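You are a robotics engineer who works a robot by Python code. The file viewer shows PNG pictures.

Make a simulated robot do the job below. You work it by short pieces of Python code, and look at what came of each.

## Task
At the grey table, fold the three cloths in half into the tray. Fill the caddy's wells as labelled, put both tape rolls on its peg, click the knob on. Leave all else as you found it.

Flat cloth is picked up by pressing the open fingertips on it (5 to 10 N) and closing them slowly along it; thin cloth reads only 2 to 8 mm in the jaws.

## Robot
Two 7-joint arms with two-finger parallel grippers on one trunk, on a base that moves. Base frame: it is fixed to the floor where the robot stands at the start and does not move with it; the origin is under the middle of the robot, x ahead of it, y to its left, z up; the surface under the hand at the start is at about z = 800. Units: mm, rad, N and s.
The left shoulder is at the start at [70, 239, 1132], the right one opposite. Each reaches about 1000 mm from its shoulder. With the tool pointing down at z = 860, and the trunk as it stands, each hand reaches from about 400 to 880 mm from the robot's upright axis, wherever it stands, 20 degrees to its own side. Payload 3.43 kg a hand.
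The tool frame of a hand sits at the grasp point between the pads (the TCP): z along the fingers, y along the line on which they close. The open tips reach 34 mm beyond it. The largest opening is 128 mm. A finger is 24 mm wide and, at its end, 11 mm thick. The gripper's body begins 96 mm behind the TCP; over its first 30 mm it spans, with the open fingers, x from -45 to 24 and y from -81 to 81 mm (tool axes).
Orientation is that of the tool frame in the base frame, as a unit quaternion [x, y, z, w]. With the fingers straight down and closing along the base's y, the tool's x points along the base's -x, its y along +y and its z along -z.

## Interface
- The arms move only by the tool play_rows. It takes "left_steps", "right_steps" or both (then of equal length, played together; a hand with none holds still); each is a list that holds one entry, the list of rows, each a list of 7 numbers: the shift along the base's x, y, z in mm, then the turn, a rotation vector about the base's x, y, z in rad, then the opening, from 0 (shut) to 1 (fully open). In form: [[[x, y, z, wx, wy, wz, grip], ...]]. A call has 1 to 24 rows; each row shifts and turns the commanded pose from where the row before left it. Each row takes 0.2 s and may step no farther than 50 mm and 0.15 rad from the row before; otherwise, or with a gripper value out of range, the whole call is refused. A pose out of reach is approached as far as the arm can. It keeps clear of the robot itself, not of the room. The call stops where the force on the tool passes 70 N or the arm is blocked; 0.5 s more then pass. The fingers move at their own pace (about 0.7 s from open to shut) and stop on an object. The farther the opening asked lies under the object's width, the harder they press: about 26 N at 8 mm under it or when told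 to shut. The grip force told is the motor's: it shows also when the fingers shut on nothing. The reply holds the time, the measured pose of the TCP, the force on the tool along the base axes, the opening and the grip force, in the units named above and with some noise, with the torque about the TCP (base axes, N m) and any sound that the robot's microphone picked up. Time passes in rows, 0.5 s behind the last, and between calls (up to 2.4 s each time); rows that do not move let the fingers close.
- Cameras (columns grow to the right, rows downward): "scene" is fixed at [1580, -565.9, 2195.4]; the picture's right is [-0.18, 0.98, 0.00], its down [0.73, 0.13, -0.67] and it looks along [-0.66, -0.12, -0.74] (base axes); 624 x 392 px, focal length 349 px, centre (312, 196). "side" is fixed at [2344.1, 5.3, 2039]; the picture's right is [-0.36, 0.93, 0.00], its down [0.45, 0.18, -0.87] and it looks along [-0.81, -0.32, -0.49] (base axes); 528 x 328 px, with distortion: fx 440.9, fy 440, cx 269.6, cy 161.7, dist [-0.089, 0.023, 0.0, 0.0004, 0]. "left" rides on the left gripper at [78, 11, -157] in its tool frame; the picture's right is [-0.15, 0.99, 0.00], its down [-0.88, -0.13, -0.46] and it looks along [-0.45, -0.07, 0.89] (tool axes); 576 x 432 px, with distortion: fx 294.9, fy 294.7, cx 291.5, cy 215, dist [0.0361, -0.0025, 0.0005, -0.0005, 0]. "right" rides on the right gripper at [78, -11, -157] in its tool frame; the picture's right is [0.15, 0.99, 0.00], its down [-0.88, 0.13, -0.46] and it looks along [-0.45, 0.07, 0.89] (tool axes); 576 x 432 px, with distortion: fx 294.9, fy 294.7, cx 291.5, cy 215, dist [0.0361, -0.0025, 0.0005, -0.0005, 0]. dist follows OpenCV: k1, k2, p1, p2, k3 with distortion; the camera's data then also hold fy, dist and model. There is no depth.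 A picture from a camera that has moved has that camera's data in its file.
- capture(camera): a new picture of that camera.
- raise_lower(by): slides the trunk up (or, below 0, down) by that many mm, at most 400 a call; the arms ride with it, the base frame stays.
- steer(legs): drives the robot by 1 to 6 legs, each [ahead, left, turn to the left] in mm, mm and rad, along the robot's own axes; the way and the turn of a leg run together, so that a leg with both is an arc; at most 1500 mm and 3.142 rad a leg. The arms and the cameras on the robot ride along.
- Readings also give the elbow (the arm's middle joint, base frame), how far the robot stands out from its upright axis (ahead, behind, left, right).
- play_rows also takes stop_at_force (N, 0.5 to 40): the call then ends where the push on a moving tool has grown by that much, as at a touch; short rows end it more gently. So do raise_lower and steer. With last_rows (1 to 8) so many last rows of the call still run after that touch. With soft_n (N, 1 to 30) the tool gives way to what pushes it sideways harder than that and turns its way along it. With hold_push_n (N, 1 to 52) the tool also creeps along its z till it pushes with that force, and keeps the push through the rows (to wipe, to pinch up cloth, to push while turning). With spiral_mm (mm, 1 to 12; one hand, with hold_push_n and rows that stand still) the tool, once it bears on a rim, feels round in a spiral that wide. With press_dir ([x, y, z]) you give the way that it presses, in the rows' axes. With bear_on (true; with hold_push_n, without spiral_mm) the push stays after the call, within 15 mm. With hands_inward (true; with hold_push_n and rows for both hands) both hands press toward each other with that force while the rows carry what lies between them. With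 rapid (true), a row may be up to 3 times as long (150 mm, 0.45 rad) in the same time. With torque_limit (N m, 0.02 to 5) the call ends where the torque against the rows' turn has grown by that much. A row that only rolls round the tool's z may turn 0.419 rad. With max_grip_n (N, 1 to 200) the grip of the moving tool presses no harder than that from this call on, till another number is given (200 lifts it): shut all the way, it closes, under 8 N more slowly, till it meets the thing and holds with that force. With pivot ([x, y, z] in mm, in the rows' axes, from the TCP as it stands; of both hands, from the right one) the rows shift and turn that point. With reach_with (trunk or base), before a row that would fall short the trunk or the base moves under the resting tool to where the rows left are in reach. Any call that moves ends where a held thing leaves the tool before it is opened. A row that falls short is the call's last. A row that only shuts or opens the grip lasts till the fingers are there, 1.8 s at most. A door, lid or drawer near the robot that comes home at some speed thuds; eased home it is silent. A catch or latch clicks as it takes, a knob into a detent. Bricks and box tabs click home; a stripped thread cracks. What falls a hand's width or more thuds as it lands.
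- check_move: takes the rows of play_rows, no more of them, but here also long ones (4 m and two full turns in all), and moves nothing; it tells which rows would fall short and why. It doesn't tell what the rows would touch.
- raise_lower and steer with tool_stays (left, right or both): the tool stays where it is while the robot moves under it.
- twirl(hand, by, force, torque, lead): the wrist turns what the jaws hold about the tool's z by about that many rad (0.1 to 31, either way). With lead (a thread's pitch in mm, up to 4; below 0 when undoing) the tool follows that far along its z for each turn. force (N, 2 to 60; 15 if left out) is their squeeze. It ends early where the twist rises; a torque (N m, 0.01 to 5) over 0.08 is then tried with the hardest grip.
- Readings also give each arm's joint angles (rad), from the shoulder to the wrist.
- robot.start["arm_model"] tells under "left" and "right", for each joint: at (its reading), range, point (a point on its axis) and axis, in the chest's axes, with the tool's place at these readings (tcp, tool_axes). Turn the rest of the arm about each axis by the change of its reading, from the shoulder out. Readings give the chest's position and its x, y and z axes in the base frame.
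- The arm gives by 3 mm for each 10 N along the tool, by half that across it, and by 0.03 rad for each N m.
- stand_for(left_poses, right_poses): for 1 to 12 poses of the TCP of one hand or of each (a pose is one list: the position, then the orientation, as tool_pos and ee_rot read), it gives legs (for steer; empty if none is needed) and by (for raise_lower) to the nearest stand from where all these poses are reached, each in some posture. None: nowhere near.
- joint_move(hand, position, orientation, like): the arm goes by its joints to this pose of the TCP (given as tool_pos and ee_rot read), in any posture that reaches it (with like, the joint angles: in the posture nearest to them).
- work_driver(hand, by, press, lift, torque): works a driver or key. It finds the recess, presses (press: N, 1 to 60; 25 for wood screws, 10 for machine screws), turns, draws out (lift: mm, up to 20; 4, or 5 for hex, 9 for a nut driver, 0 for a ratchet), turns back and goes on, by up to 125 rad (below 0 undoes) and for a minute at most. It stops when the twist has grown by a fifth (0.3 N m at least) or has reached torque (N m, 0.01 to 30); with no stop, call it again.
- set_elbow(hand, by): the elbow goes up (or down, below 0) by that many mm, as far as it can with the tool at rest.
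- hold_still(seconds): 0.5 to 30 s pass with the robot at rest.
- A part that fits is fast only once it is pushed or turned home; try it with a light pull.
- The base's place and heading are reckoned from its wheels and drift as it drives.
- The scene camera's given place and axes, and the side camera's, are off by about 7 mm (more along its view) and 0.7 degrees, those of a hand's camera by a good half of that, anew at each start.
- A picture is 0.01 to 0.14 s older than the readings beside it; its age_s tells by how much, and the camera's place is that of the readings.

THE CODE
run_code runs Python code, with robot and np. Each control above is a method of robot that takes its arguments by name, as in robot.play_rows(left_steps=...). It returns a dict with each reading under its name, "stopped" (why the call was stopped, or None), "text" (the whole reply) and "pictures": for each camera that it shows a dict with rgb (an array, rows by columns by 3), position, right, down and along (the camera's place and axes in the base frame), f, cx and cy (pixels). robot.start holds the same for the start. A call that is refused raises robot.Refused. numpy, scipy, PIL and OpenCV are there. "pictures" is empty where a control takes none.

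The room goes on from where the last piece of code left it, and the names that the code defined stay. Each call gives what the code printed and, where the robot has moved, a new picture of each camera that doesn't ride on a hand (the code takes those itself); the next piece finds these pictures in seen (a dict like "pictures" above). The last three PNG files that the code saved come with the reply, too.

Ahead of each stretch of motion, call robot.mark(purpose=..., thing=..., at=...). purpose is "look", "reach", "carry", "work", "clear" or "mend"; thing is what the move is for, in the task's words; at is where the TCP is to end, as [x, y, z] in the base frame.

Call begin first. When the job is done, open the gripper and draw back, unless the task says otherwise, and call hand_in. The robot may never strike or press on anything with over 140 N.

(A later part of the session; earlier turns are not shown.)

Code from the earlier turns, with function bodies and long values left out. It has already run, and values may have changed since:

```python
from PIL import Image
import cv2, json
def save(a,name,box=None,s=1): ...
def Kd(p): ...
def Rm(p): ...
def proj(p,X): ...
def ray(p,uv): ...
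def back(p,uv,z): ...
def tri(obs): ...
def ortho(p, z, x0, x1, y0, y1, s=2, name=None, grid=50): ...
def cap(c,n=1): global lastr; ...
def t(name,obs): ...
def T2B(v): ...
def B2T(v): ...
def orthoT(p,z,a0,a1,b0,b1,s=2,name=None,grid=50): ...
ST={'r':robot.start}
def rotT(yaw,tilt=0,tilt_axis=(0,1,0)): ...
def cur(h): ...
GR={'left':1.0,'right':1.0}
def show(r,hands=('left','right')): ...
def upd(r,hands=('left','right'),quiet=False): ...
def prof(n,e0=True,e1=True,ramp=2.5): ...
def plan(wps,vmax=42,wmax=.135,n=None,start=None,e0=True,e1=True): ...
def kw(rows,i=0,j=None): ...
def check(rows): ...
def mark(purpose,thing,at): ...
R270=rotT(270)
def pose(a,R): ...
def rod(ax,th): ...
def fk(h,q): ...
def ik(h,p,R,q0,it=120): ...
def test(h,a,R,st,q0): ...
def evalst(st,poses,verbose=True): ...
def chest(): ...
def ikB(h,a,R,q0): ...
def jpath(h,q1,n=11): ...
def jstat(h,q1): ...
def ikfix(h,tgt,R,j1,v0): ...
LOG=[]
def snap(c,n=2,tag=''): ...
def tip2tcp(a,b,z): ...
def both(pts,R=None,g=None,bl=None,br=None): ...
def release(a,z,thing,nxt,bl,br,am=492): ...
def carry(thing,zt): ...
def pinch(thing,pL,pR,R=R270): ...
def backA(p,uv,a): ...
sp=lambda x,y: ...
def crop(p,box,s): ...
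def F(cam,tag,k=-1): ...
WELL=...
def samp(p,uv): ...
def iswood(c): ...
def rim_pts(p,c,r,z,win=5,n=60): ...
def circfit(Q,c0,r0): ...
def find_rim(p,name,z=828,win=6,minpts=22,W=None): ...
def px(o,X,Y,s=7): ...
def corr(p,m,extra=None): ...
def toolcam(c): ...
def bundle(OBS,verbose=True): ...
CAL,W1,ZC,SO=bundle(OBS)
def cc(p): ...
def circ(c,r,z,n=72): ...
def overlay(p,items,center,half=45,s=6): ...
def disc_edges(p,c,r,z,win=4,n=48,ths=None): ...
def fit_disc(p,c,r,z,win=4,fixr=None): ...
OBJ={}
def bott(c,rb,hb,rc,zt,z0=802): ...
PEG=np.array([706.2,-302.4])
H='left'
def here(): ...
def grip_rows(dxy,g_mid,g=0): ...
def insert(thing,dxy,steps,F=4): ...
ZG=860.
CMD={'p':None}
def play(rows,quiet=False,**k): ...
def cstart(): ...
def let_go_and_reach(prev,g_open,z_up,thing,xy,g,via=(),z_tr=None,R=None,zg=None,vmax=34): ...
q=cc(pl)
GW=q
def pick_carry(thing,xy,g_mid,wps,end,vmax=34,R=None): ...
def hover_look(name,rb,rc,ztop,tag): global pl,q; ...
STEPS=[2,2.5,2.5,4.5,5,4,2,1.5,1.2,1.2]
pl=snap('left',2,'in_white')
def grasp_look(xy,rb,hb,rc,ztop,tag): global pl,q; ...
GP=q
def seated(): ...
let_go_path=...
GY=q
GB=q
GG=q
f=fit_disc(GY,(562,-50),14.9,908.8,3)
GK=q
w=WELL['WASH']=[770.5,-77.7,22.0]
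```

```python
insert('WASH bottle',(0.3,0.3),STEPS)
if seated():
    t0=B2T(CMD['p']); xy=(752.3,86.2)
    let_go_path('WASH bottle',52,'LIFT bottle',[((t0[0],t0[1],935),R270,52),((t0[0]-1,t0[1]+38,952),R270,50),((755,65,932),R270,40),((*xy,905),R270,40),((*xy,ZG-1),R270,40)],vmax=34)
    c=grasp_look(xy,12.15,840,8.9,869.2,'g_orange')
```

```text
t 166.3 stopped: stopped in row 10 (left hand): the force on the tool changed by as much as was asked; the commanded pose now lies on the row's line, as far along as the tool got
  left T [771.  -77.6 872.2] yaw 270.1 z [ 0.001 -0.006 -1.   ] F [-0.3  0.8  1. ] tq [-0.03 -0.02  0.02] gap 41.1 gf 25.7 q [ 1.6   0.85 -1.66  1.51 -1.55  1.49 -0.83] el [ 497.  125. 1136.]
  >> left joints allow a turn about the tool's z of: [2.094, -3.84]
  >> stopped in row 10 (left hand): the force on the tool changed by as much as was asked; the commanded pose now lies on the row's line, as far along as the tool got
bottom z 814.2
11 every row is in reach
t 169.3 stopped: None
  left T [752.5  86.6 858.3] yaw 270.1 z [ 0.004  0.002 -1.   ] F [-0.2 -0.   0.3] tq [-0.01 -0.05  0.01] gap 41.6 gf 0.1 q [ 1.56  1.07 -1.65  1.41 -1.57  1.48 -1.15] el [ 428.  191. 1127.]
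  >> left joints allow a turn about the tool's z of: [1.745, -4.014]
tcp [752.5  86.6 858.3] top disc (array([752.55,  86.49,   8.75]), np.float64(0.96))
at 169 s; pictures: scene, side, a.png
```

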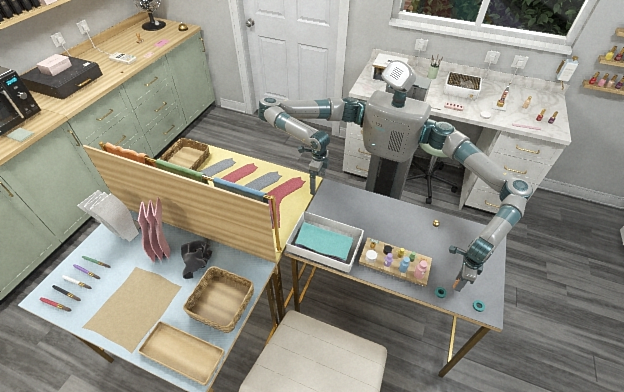

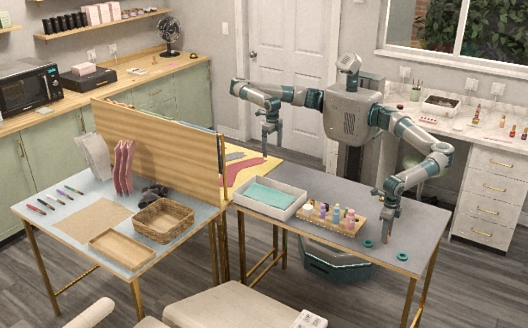

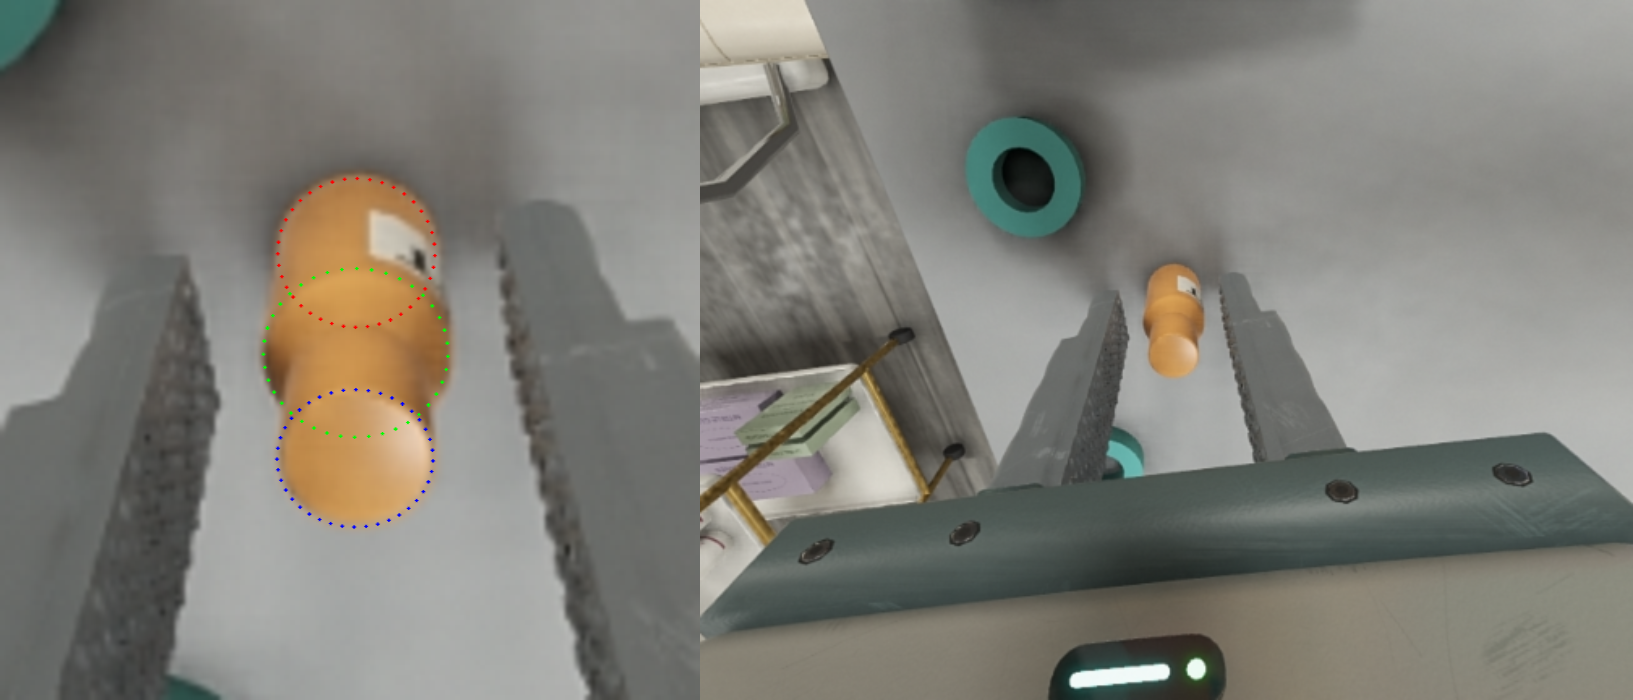

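```python
GO=q
w=WELL['LIFT']=[706.9,-72.7,13.45]
pick_carry('LIFT bottle',(752.5,86.3),34,[(752.5,86.3,882),(735,60,908),(708,-20,912),(w[0],w[1]+5,905),(w[0],w[1],894.5)],(w[0],w[1],870),vmax=30)
hover_look('LIFT',12.15,8.8,869.2,'h_orange')
for nm,c0,views in(('tape1',(804.5,27.6),(GW,GY,GG,GO,GK)),('tape2',(806.5,183.5),(GP,GB,cc(LOG[7])))):
    obs=[]
    for p in views:
        f=fit_disc(p,c0,12.3,813.5,2.5); g=fit_disc(p,c0,22.8,813.5,2.5)
        print(nm,f[0].round(2),round(f[1],2),g[0].round(2),round(g[1],2))
        if f[1]>.7: obs.append((p,proj(p,T2B((*f[0][:2],813.5)))[0]))
    X,e=tri(obs); OBJ[nm]=B2T(X); print(nm,B2T(X).round(2),np.abs(e).max())
```

```text
9 every row is in reach
t 170.2 stopped: None
  left T [752.3  86.7 858.5] yaw 270.0 z [ 0.  0. -1.] F [-0.7 -0.   1.7] tq [ 0.01 -0.06 -0.01] gap 23.4 gf 25.7 q [ 1.56  1.07 -1.65  1.41 -1.56  1.48 -1.16] el [ 428.  191. 1127.]
  >> left joints allow a turn about the tool's z of: [1.745, -4.014]
t 172.5 stopped: None
  left T [706.7 -73.2 894.7] yaw 270.0 z [ 0.  0. -1.] F [-0.4  0.1  0.7] tq [-0.03 -0.08  0.  ] gap 23.4 gf 25.8 q [ 1.64  0.97 -1.66  1.77 -1.54  1.53 -0.7 ] el [ 460.  163. 1147.]
  >> left joints allow a turn about the tool's z of: [2.269, -3.665]
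tcp [706.7 -73.2 894.7] cmd [706.8 -72.8 894.5] bottom 838.2 top disc (array([707.28, -72.93,   8.56]), np.float64(0.88))
tape1 [804.13  27.52  12.4 ] 1.0 [804.1   27.56  22.76] 1.0
tape1 [804.01  27.    12.36] 1.0 [803.95  27.03  22.78] 1.0
tape1 [805.44  27.69  12.43] 1.0 [805.45  27.68  22.81] 1.0
tape1 [805.08  27.64  12.4 ] 1.0 [804.99  27.62  22.79] 1.0
tape1 [803.23  26.81  12.34] 0.98 [803.12  26.87  22.75] 0.98
tape1 [805.38  27.86 811.86] 0.3
tape2 [805.81 182.74  12.34] 1.0 [805.74 182.69  22.79] 1.0
tape2 [805.91 183.12  12.39] 1.0 [805.81 183.14  22.74] 1.0
tape2 [803.73 184.64  12.33] 0.98 [803.64 184.57  22.79] 1.0
tape2 [809.17 185.02 808.25] 1.2
at 173 s; pictures: scene, side, a.png
```

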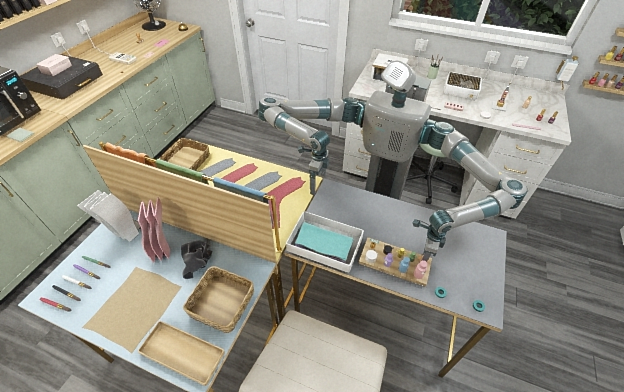

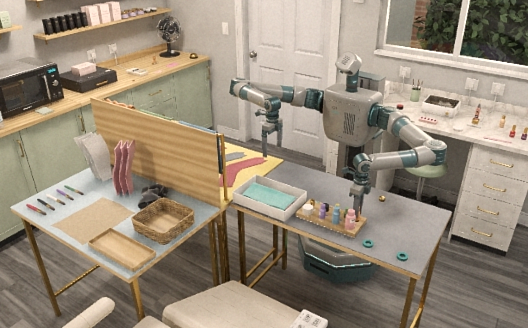

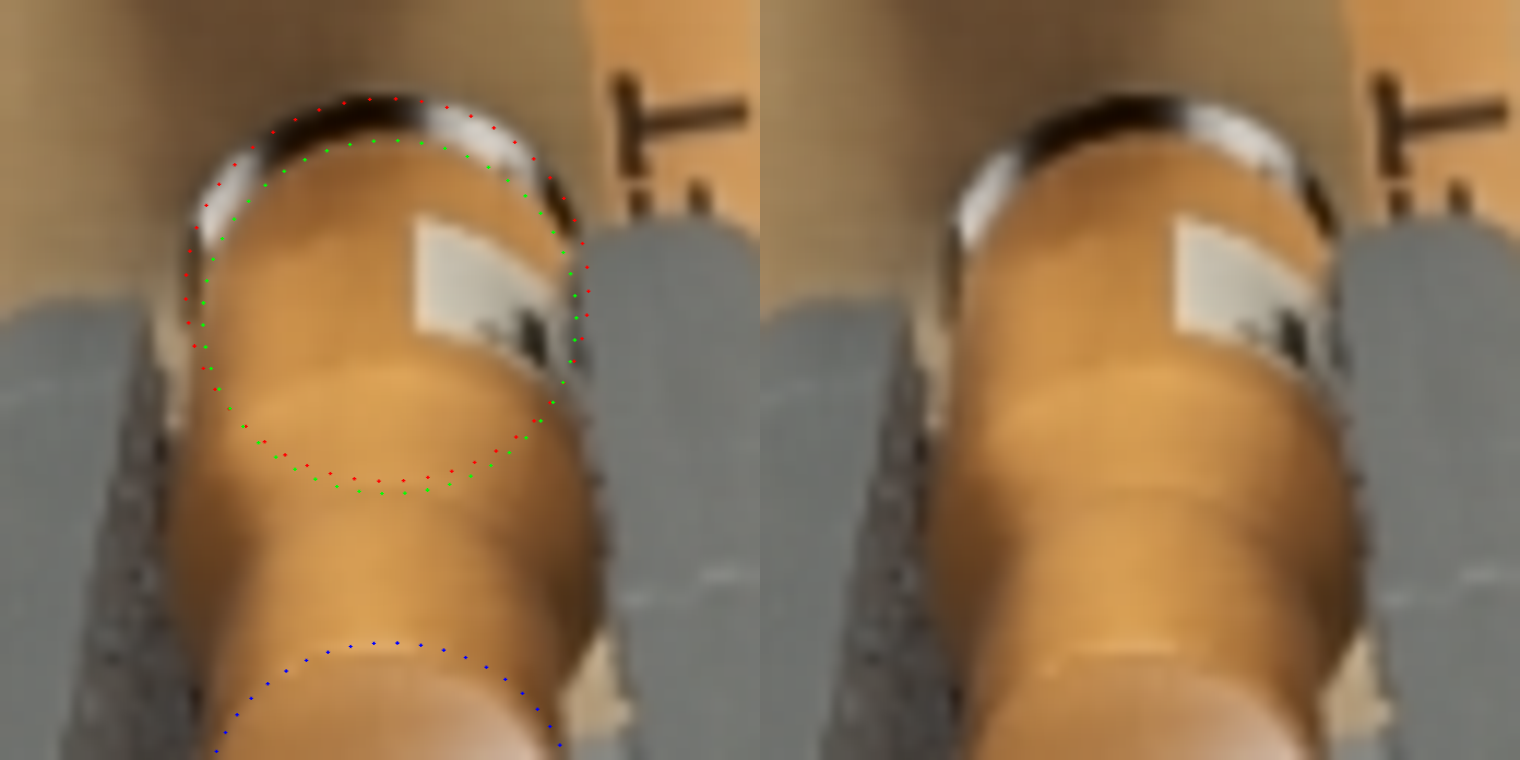

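```python
insert('LIFT bottle',(0.0,0.3),STEPS)
if seated():
    t0=B2T(CMD['p']); xy=(805.4,27.9)
    let_go_path('LIFT bottle',33,'first tape roll',[((t0[0],t0[1],915),R270,33),((t0[0]+2,t0[1]+45,928),R270,36),((760,18,905),R270,60),((*xy,868),R270,60),((*xy,837.5),R270,60)],vmax=30)
    c=grasp_look(xy,23,812,12.45,812,'g_tape1')
```

```text
t 174.7 stopped: None
  left T [706.2 -72.6 870.4] yaw 270.1 z [ 0.001  0.002 -1.   ] F [0.1 0.6 4.5] tq [0.02 0.   0.04] gap 23.4 gf 26.3 q [ 1.6   0.97 -1.67  1.77 -1.57  1.49 -0.7 ] el [ 461.  163. 1135.]
  >> left joints allow a turn about the tool's z of: [2.269, -3.665]
bottom z 813.9
11 every row is in reach
t 178.8 stopped: None
  left T [805.5  28.  836.7] yaw 269.7 z [-0.003 -0.    -1.   ] F [-0.4 -0.5  1.1] tq [ 0.07 -0.08  0.  ] gap 60.3 gf 0.0 q [ 1.52  0.89 -1.64  1.25 -1.57  1.45 -1.14] el [ 485.  139. 1116.]
  >> left joints allow a turn about the tool's z of: [1.745, -4.014]
tcp [805.5  28.  836.7] top disc (array([805.39,  27.53,  12.52]), np.float64(1.0))
at 179 s; pictures: scene, side, a.png
```

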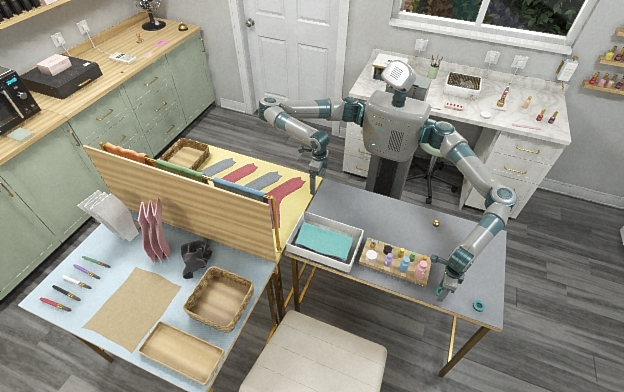

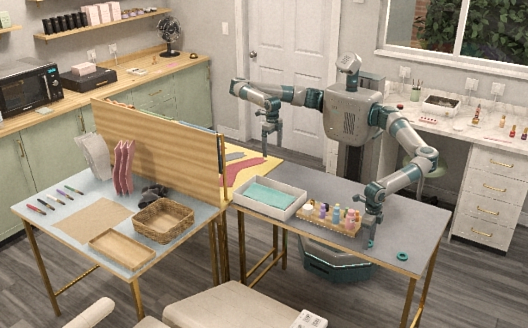

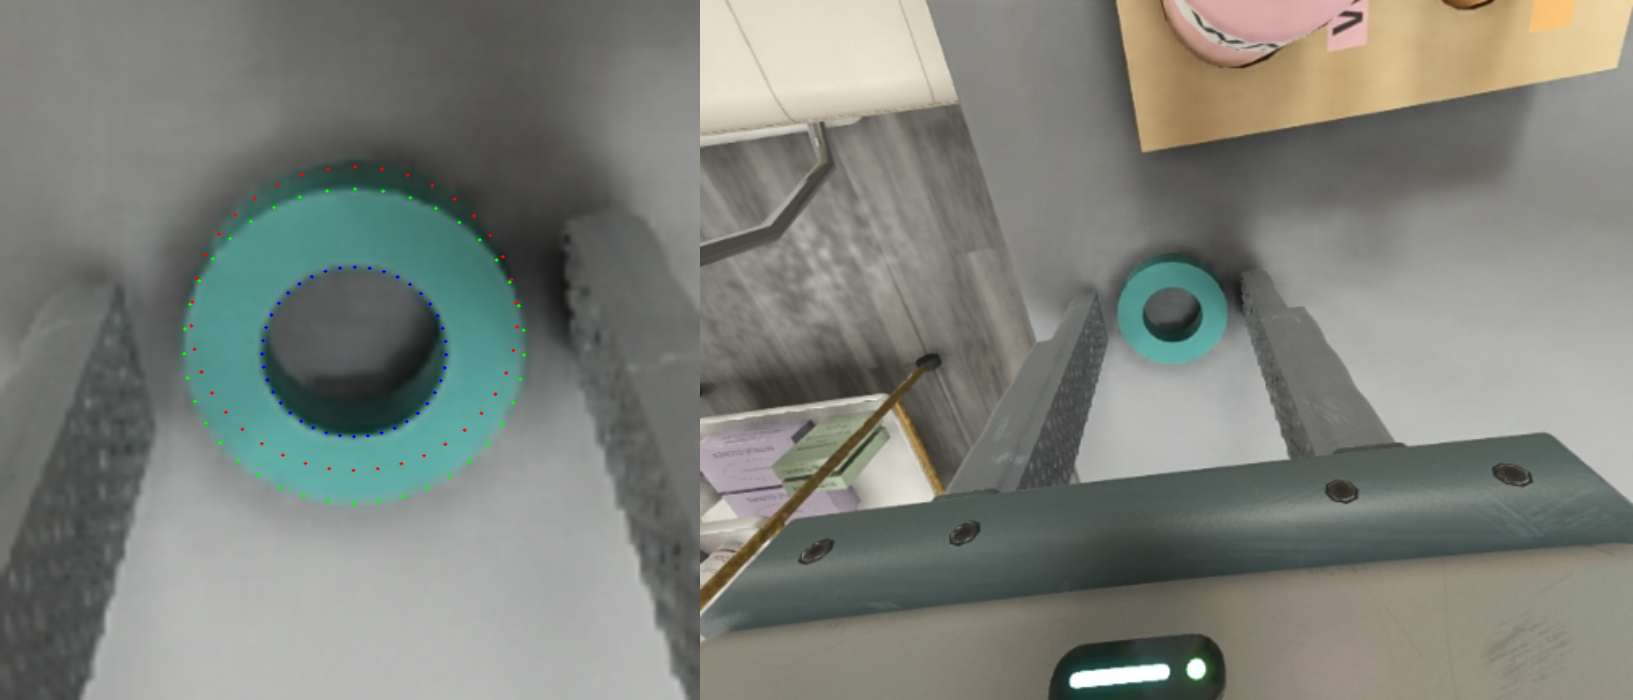

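```python
ZT=800.
vs=[cc(F('left',t_)) for t_ in('h_black','in_black','in_white','h_white')]
for nm,r,z in(('flat',8.8,858.5),('stud',3.5,868)):
    obs=[]
    for p in vs:
        f=fit_disc(p,PEG,r,z,1.6); print(nm,f[0].round(2),round(f[1],2))
        if f[1]>.55: obs.append((p,proj(p,T2B((*f[0][:2],z)))[0]))
    if len(obs)>1: X,e=tri(obs); print(nm,B2T(X).round(2),np.abs(e).max())
pg=(706.7,-302.6)
Image.fromarray(np.hstack([overlay(p,[(circ(pg,11,ZC,30),(255,0,0)),(circ(pg,9,858.5,30),(0,255,0)),(circ(pg,2.6,869,12),(0,0,255))],(*pg,852),28,9) for p in vs[1:]])).save('b.png')
R225=rotT(225)
def pick_carry2(thing,xy,g_mid,wps,end,vmax=34):
    dxy=np.array(xy)-(B2T(CMD['p'])[:2]+here()[:2])/2
    gr=grip_rows(dxy,g_mid); st={H:(CMD['p']+gr[:,:3].sum(0),cur(H)[1])}; g0=GR[H]; GR[H]=0
    rows=plan({H:[(w,R,0) for w,R in wps]},vmax=vmax,start=st); GR[H]=g0
    rc=robot.check_move(**kw({H:np.vstack([gr,rows[H]])})); print(len(rows[H]),rc['text']); assert 'every row' in rc['text']
    r=play({H:gr})
    ST['grasp']=here(); assert r[H+'_finger_gap']>10
    mark('carry',thing,end)
    return play(rows)
pick_carry2('first tape roll',(805.4,27.6),54,[((805,27.6,900),R270),((785,15,965),rotT(265)),((735,-90,978),rotT(252)),((710,-260,955),rotT(229)),((*pg,932),R225),((*pg,910),R225)],(*pg,869),vmax=38)
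def tape_look(tag,zpeg=858.5):
    global pl,q
    pl=snap('left',3,tag); q=cc(pl); t0=here(); dz=t0[2]-ST['grasp'][2]
    f=fit_disc(q,t0[:2],12.5,812+dz,2.5); g=fit_disc(q,t0[:2],23,812+dz,2.5); print('tcp',t0.round(2),'cmd',B2T(CMD['p']).round(2),'bottom',round(800+dz,1),'ring',f[0].round(2),f[1],g[0].round(2),g[1])
    for n in WELL:
        h=find_rim(q,n,ZC,4,14)
        if h: print(' ',n,h[0].round(2),len(h[1]),(h[0][:2]-WELL[n][:2]).round(2))
    it=[(circ(pg,11,ZC,30),(255,0,0)),(circ(pg,9,858.5,30),(0,255,0)),(circ(pg,2.6,869,12),(0,0,255)),(circ(f[0],12.5,812+dz,30),(255,255,0))]
    Image.fromarray(np.hstack([overlay(q,it,(*pg,868),48,7.5),cv2.resize(pl['rgb'],(960,720))])).save('a.png')
    return f[0][:2]
ring=tape_look('h_tape1')
```

```text
flat [ 706.82 -302.48    8.88] 1.0
flat [ 706.78 -302.66    8.91] 1.0
flat [ 706.67 -302.49    9.09] 0.98
flat [ 706.71 -302.22    9.09] 0.98
flat [ 706.8  -302.56  858.97] 0.3
stud [ 706.78 -302.65    4.03] 1.0
stud [ 706.71 -302.81    4.01] 1.0
stud [ 706.26 -302.3     3.74] 0.52
stud [ 706.65 -302.1     4.56] 0.54
stud [ 707.47 -302.13  855.89] 0.1
15 every row is in reach
t 179.8 stopped: None
  left T [805.8  28.  836.9] yaw 269.7 z [-0.004 -0.002 -1.   ] F [-0.1 -0.3  0.9] tq [ 0.04 -0.04  0.  ] gap 44.2 gf 25.8 q [ 1.52  0.89 -1.64  1.24 -1.56  1.45 -1.14] el [ 485.  138. 1115.]
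  >> left joints allow a turn about the tool's z of: [1.745, -4.014]
t 184.0 stopped: None
  left T [ 706.9 -302.   908.3] yaw 225.0 z [-0.003 -0.004 -1.   ] F [-0.6 -0.9  0.8] tq [ 0.14 -0.11 -0.01] gap 44.2 gf 26.4 q [ 1.65  0.53 -1.63  1.7  -1.51  1.54 -1.11] el [ 566.    9. 1155.]
  >> left joints allow a turn about the tool's z of: [1.745, -4.014]
tcp [ 706.94 -302.02  908.3 ] cmd [ 706.87 -302.35  909.26] bottom 871.4 ring [ 707.96 -302.5    12.6 ] 0.8958333333333334 [ 706.89 -303.79   24.41] 0.5625
at 184 s; pictures: scene, side, b.png, a.png
```

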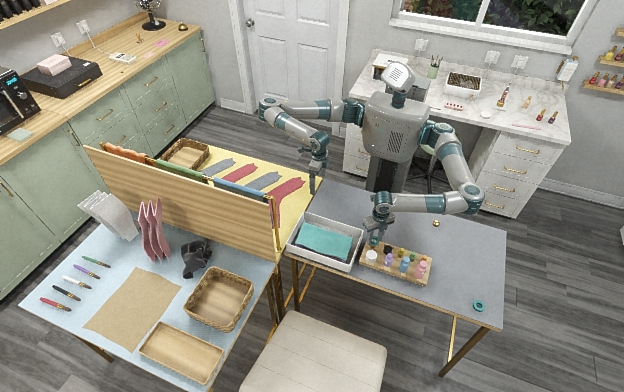

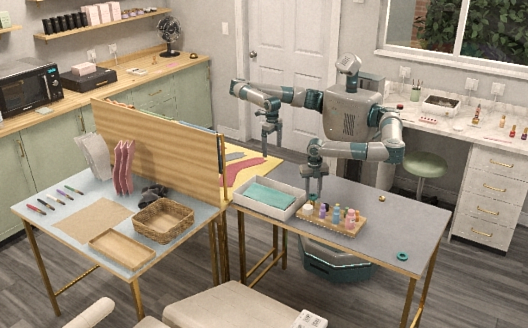

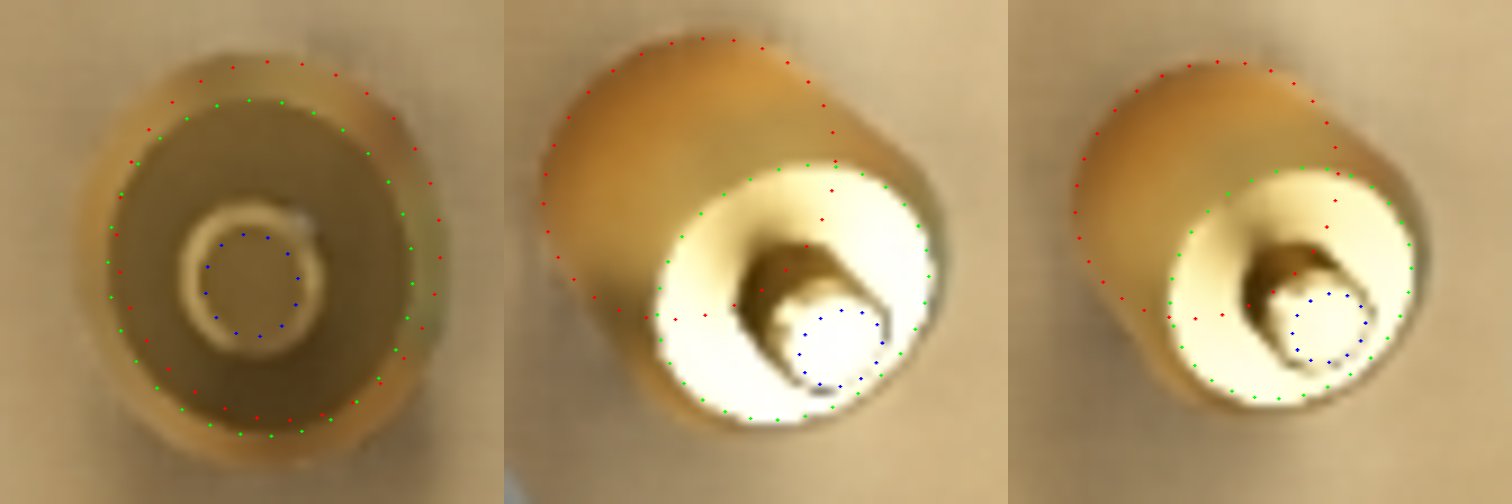

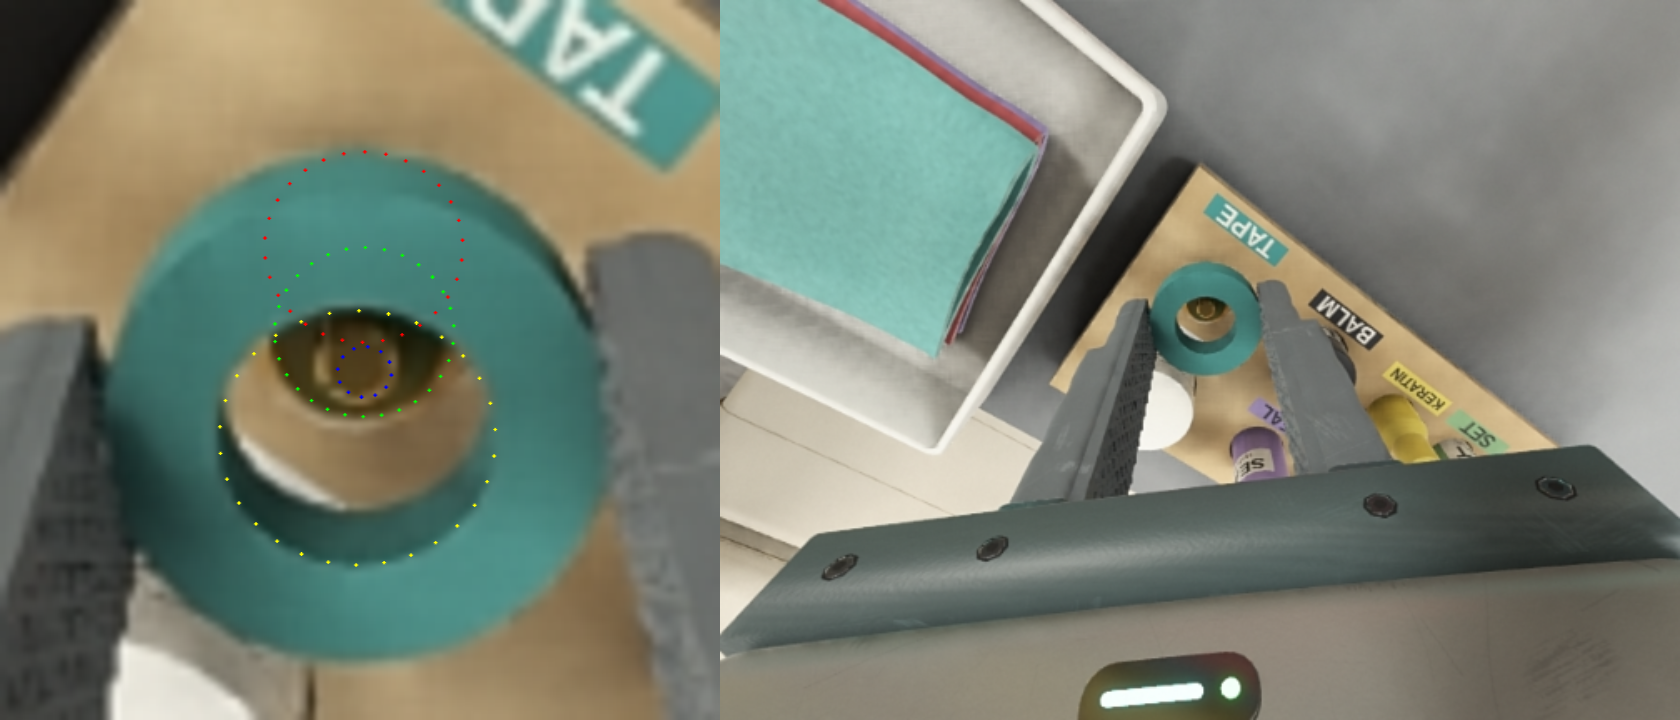

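```python
insert('first tape roll',(-0.95,-0.15),[4,4.5,3,3,4.5,5,5,4,2.5,2,1.5,1.3,1.2])
pl=snap('left',2,'in_tape1'); save(pl['rgb'],'a.png',(150,60,450,300),3.5)
```

```text
t 186.9 stopped: None
  left T [ 705.8 -302.5  867.8] yaw 225.0 z [-0.003 -0.004 -1.   ] F [-0.4 -0.2  0.8] tq [-0.02 -0.13  0.  ] gap 44.2 gf 25.6 q [ 1.59  0.53 -1.66  1.71 -1.56  1.49 -1.1 ] el [ 567.    8. 1132.]
  >> left joints allow a turn about the tool's z of: [1.745, -4.014]
bottom z 830.9
at 187 s; pictures: scene, side, a.png
```

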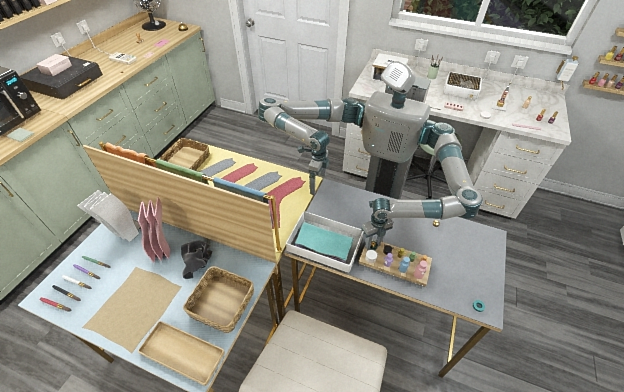

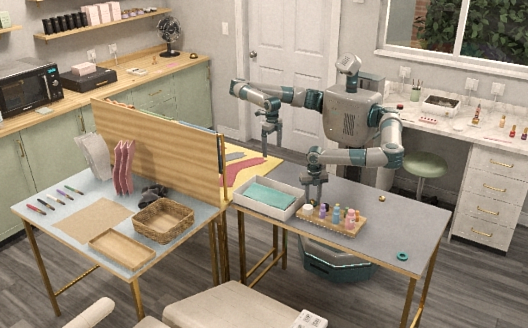

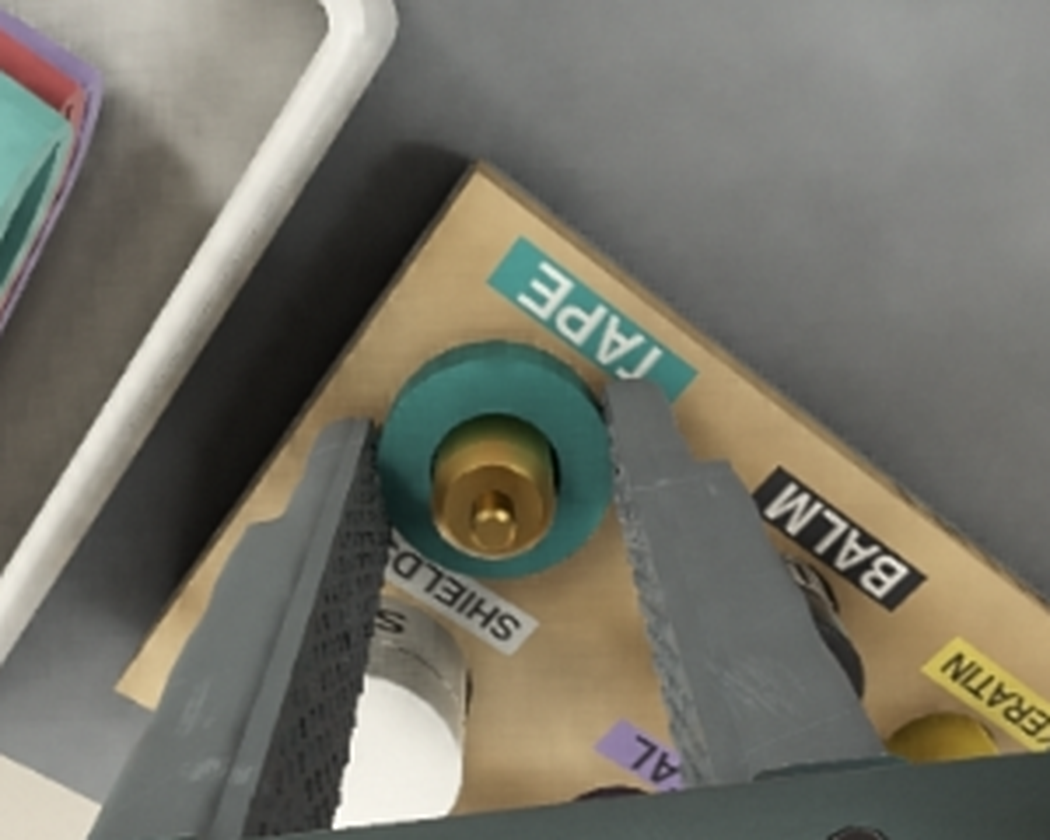

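```python
t0=B2T(CMD['p']); xy=(806.8,183.3)
let_go_path('first tape roll',54,'second tape roll',[((t0[0],t0[1],915),R225,54),((t0[0]+2,t0[1]+35,958),R225,54),((735,-100,972),R225,60),((785,90,945),R225,60),((805,175,895),R225,60),((*xy,865),R225,60),((*xy,837.3),R225,60)],vmax=40)
c=grasp_look(xy,23,812,12.45,812,'g_tape2')
```

```text
18 every row is in reach
t 192.5 stopped: None
  left T [807.  182.7 837. ] yaw 224.9 z [ 0.004  0.005 -1.   ] F [ 0.1 -0.2  0.8] tq [0.03 0.03 0.01] gap 60.3 gf 0.0 q [ 1.51  0.95 -1.63  0.9  -1.54  1.46 -2.33] el [ 466.  157. 1111.]
  >> left joints allow a turn about the tool's z of: [0.524, -5.236]
tcp [807.  182.7 837. ] top disc (array([807.69, 182.76,  12.54]), np.float64(1.0))
at 192 s; pictures: scene, side, a.png
```

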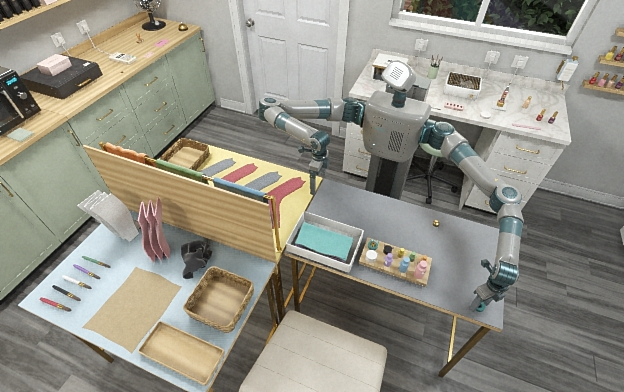

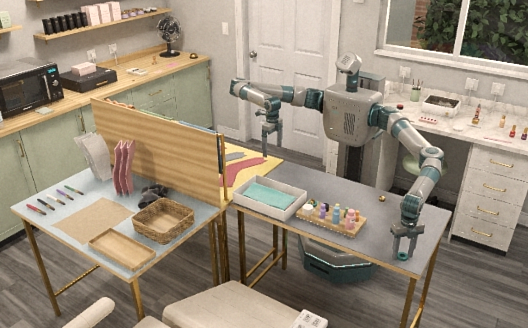

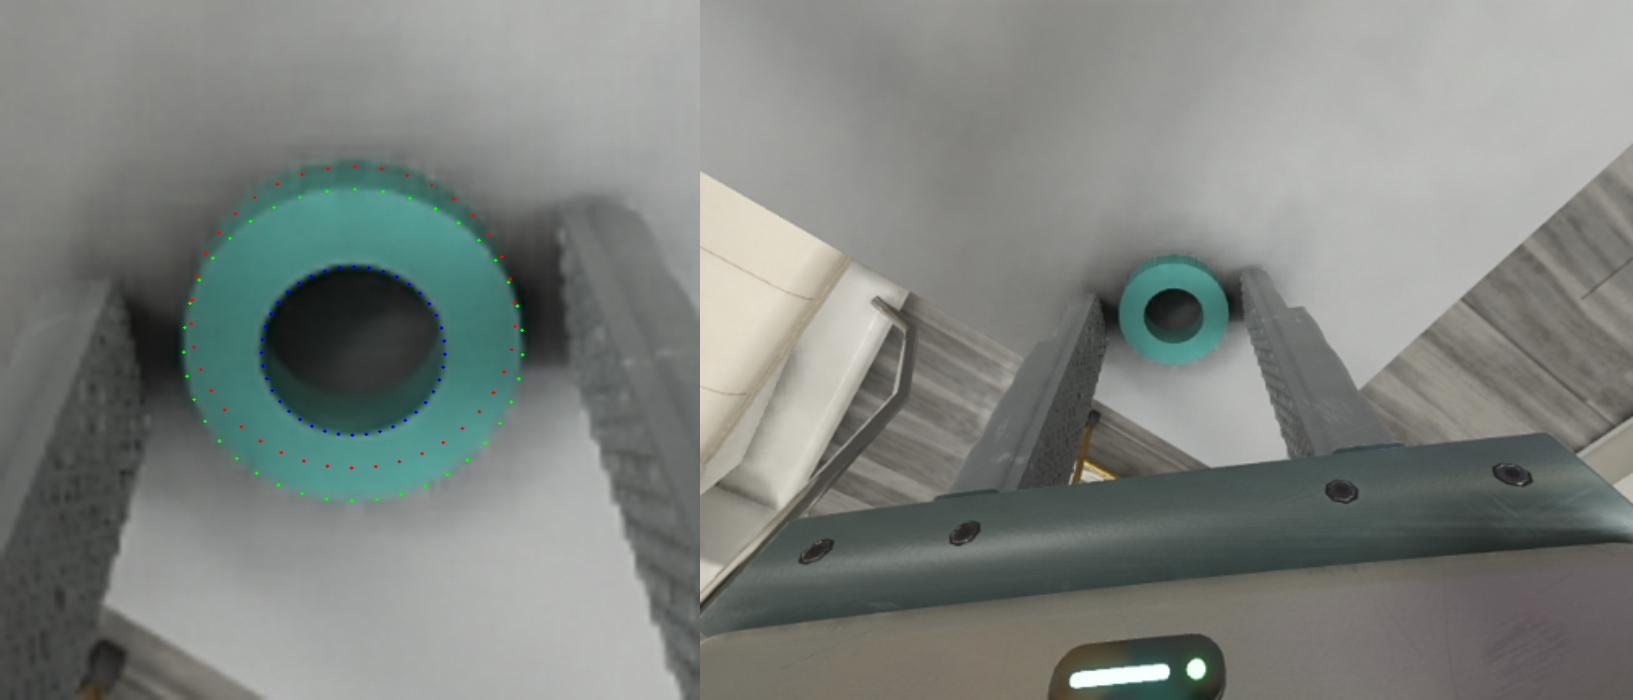

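```python
pg=(706.9,-302.7)
pick_carry2('second tape roll',(807.4,182.8),54,[((807,182.8,875),R225),((790,110,945),R225),((735,-70,978),R225),((710,-260,955),R225),((706.5,-302.5,932),R225),((706.5,-302.5,909),R225)],(*pg,880),vmax=40)
ring=tape_look('h_tape2')
kn=(438.5,-46)
vs=[GK,cc(LOG[25]),cc(LOG[6])]
Image.fromarray(np.hstack([overlay(p,[(circ(kn,14,800,30),(255,0,0)),(circ(kn,14,815,30),(0,255,0))],(*kn,810),36,7) for p in vs])).save('b.png')
```

```text
17 every row is in reach
t 193.6 stopped: None
  left T [807.2 183.  836.7] yaw 225.0 z [-0.001  0.002 -1.   ] F [0.6 0.  0.7] tq [-0.    0.11  0.01] gap 43.9 gf 26.0 q [ 1.51  0.94 -1.62  0.89 -1.54  1.46 -2.34] el [ 468.  157. 1111.]
  >> left joints allow a turn about the tool's z of: [0.524, -5.236]
t 198.2 stopped: None
  left T [ 706.8 -302.3  909. ] yaw 225.0 z [-0.008 -0.002 -1.   ] F [-0.2 -0.4  0.7] tq [ 0.07 -0.05  0.02] gap 43.9 gf 26.2 q [ 1.64  0.53 -1.62  1.7  -1.51  1.54 -1.11] el [ 566.    8. 1155.]
  >> left joints allow a turn about the tool's z of: [1.745, -4.014]
tcp [ 706.79 -302.26  909.  ] cmd [ 706.69 -302.44  908.94] bottom 872.3 ring [ 707.95 -302.46   12.54] 0.9791666666666666 [ 707.81 -302.42   22.98] 0.7916666666666666
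at 198 s; pictures: scene, side, a.png, b.png
```

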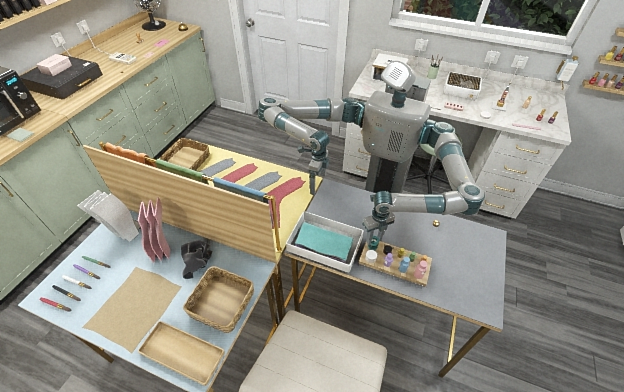

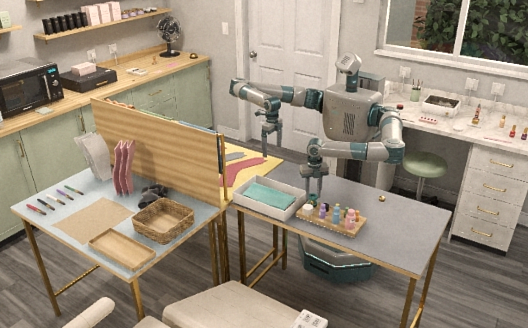

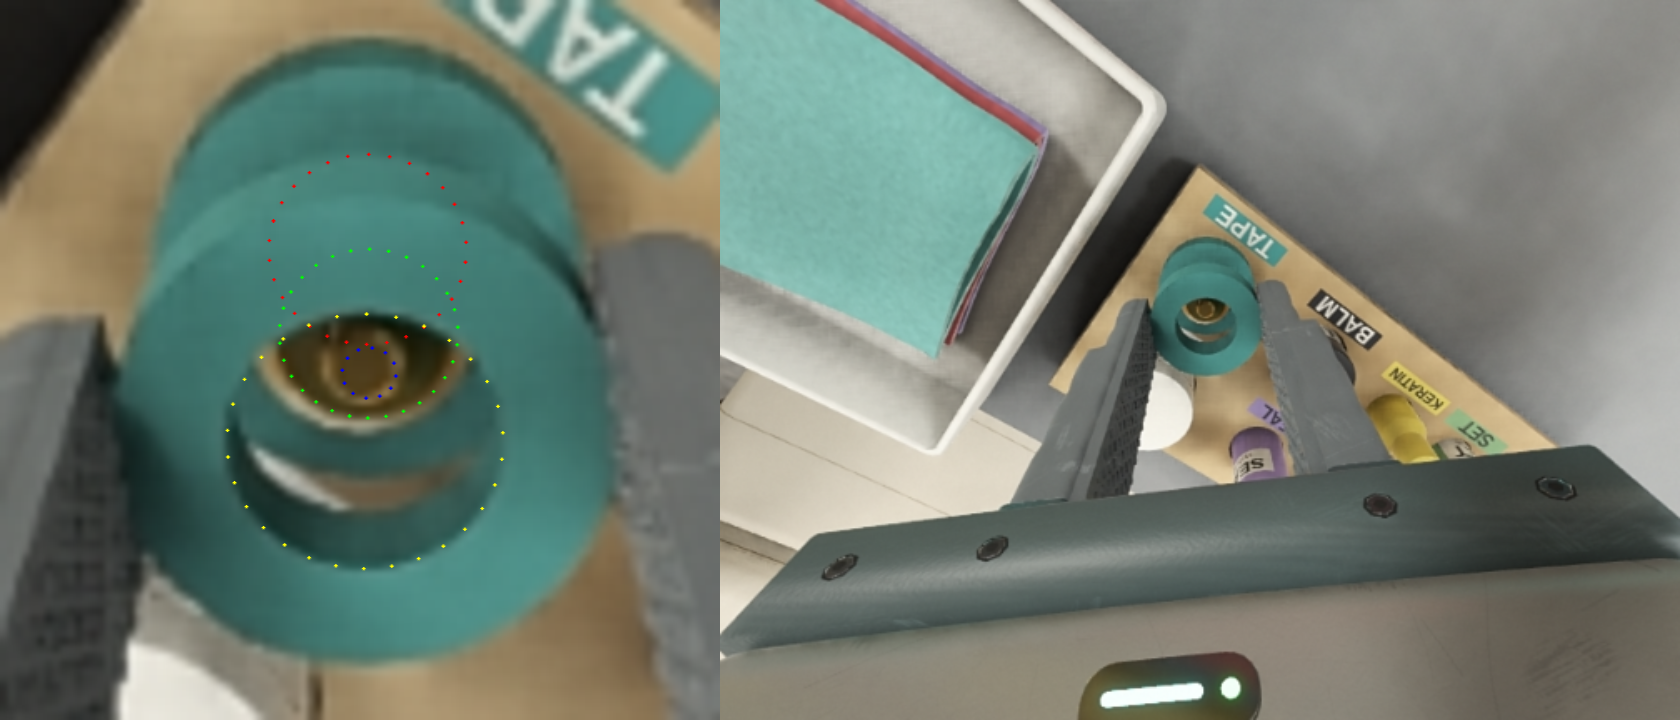

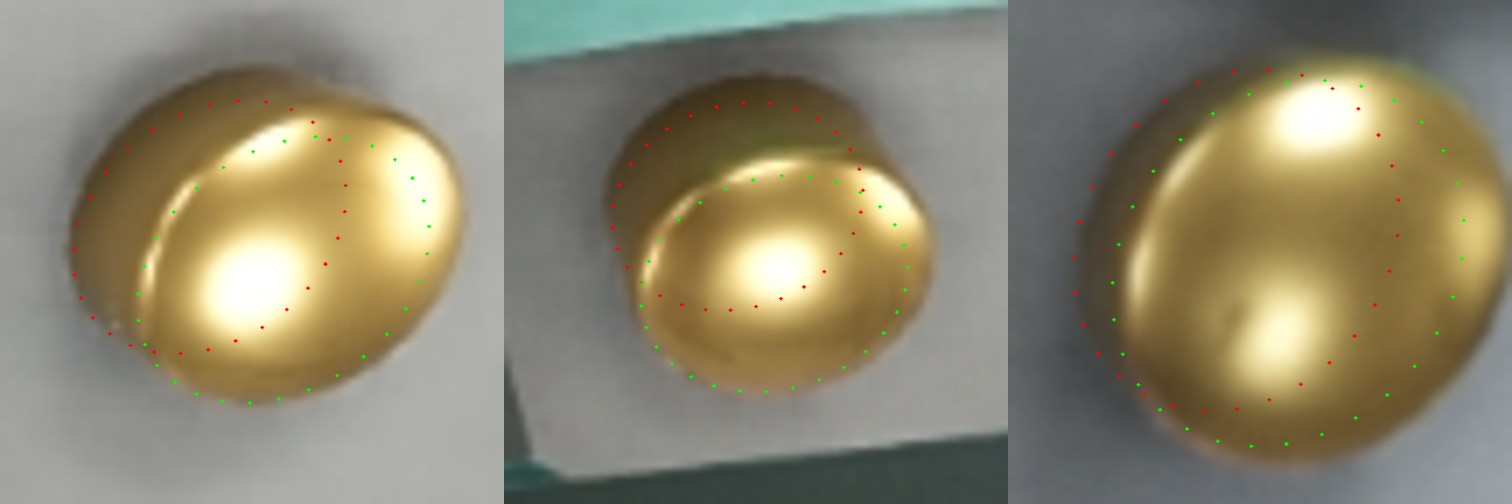

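```python
insert('second tape roll',(-0.65,-0.45),[4,4.5,3.5,3,4.5,4,2.5,1.7,1.4,1.2,1.0])
pl=snap('left',2,'in_tape2'); save(pl['rgb'],'a.png',(150,60,450,300),3.5)
kn=(437.3,-47.5)
Image.fromarray(np.hstack([overlay(p,[(circ(kn,15.2,800,40),(255,0,0)),(circ(kn,15.2,814,40),(0,255,0))],(*kn,810),36,7) for p in vs])).save('b.png')
for dz in (0,80,120,160):
    print(dz); evalst((76.9,-383,-4.4,1132+dz),[('knob','left',(437,-47.5,837),rotT(240)),('above','left',(445,-55,870),rotT(240)),('peg','left',(707,-302.7,900),R225)])
for da in (-50,-80):
    print('back',da); evalst((76.9+da,-383,-4.4,1132),[('knob','left',(437,-47.5,837),rotT(240)),('above','left',(437,-47.5,895),rotT(240)),('peg','left',(707,-302.7,900),R225)])
```

```text
t 201.1 stopped: stopped in row 11 (left hand): the force on the tool changed by as much as was asked; the commanded pose now lies on the row's line, as far along as the tool got
  left T [ 705.6 -302.6  880.8] yaw 225.1 z [-0.005 -0.003 -1.   ] F [-0.4 -0.2  1. ] tq [ 0.01 -0.13  0.02] gap 43.9 gf 25.9 q [ 1.6   0.53 -1.64  1.71 -1.55  1.51 -1.1 ] el [ 567.    8. 1139.]
  >> left joints allow a turn about the tool's z of: [1.745, -4.014]
  >> stopped in row 11 (left hand): the force on the tool changed by as much as was asked; the commanded pose now lies on the row's line, as far along as the tool got
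bottom z 844.1
0
   knob left err 23 q [ 1.37  1.39 -1.59  2.51 -1.77  1.48 -0.86] margin 0.00 j4 elbow [ 298.  259. 1110.]
   above left err 21 q [ 1.52  1.37 -1.62  2.51 -1.66  1.52 -0.84] margin 0.00 j4 elbow [ 310.  255. 1124.]
   peg left err 0 q [ 1.72  0.5  -1.79  1.66 -1.45  1.42 -1.14] margin 0.59 j6 elbow [ 5.610e+02 -1.000e+00  1.184e+03]
80
   knob left err 0 q [ 1.09  1.35 -1.58  2.47 -2.01  1.37 -0.85] margin 0.04 j4 elbow [ 304.  253. 1154.]
   above left err 0 q [ 1.22  1.34 -1.6   2.49 -1.91  1.42 -0.84] margin 0.02 j4 elbow [ 314.  251. 1167.]
   peg left err 0 q [ 1.55  0.5  -1.76  1.64 -1.6   1.38 -1.13] margin 0.63 j6 elbow [ 565.   -3. 1201.]
120
   knob left err 0 q [ 0.98  1.32 -1.58  2.41 -2.11  1.31 -0.85] margin 0.10 j4 elbow [ 308.  248. 1175.]
   above left err 0 q [ 1.1   1.31 -1.59  2.45 -2.02  1.37 -0.84] margin 0.06 j4 elbow [ 317.  247. 1188.]
   peg left err 0 q [ 1.47  0.49 -1.75  1.62 -1.67  1.36 -1.13] margin 0.65 j6 elbow [ 564.   -5. 1210.]
160
   knob left err 0 q [ 0.88  1.28 -1.57  2.35 -2.19  1.26 -0.85] margin 0.17 j4 elbow [ 311.  242. 1194.]
   above left err 0 q [ 0.98  1.28 -1.58  2.39 -2.11  1.32 -0.84] margin 0.12 j4 elbow [ 319.  242. 1207.]
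   peg left err 0 q [ 1.4   0.48 -1.73  1.58 -1.73  1.33 -1.15] margin 0.67 j6 elbow [ 561.   -9. 1220.]
back -50
   knob left err 0 q [ 1.43  1.32 -1.62  2.41 -1.73  1.47 -0.93] margin 0.11 j4 elbow [ 277.  248. 1111.]
   above left err 0 q [ 1.64  1.33 -1.66  2.42 -1.57  1.55 -0.93] margin 0.09 j4 elbow [ 275.  249. 1139.]
   peg left err 0 q [ 1.7   0.44 -1.79  1.46 -1.43  1.43 -1.28] margin 0.58 j6 elbow [ 520.  -24. 1179.]
back -80
   knob left err 0 q [ 1.46  1.28 -1.64  2.32 -1.71  1.47 -0.97] margin 0.19 j4 elbow [ 264.  240. 1113.]
   above left err 0 q [ 1.66  1.29 -1.68  2.34 -1.57  1.54 -0.97] margin 0.18 j4 elbow [ 262.  241. 1142.]
   peg left err 0 q [ 1.69  0.4  -1.78  1.33 -1.42  1.44 -1.37] margin 0.57 j6 elbow [ 495.  -42. 1175.]
at 201 s; pictures: scene, side, a.png, b.png
```

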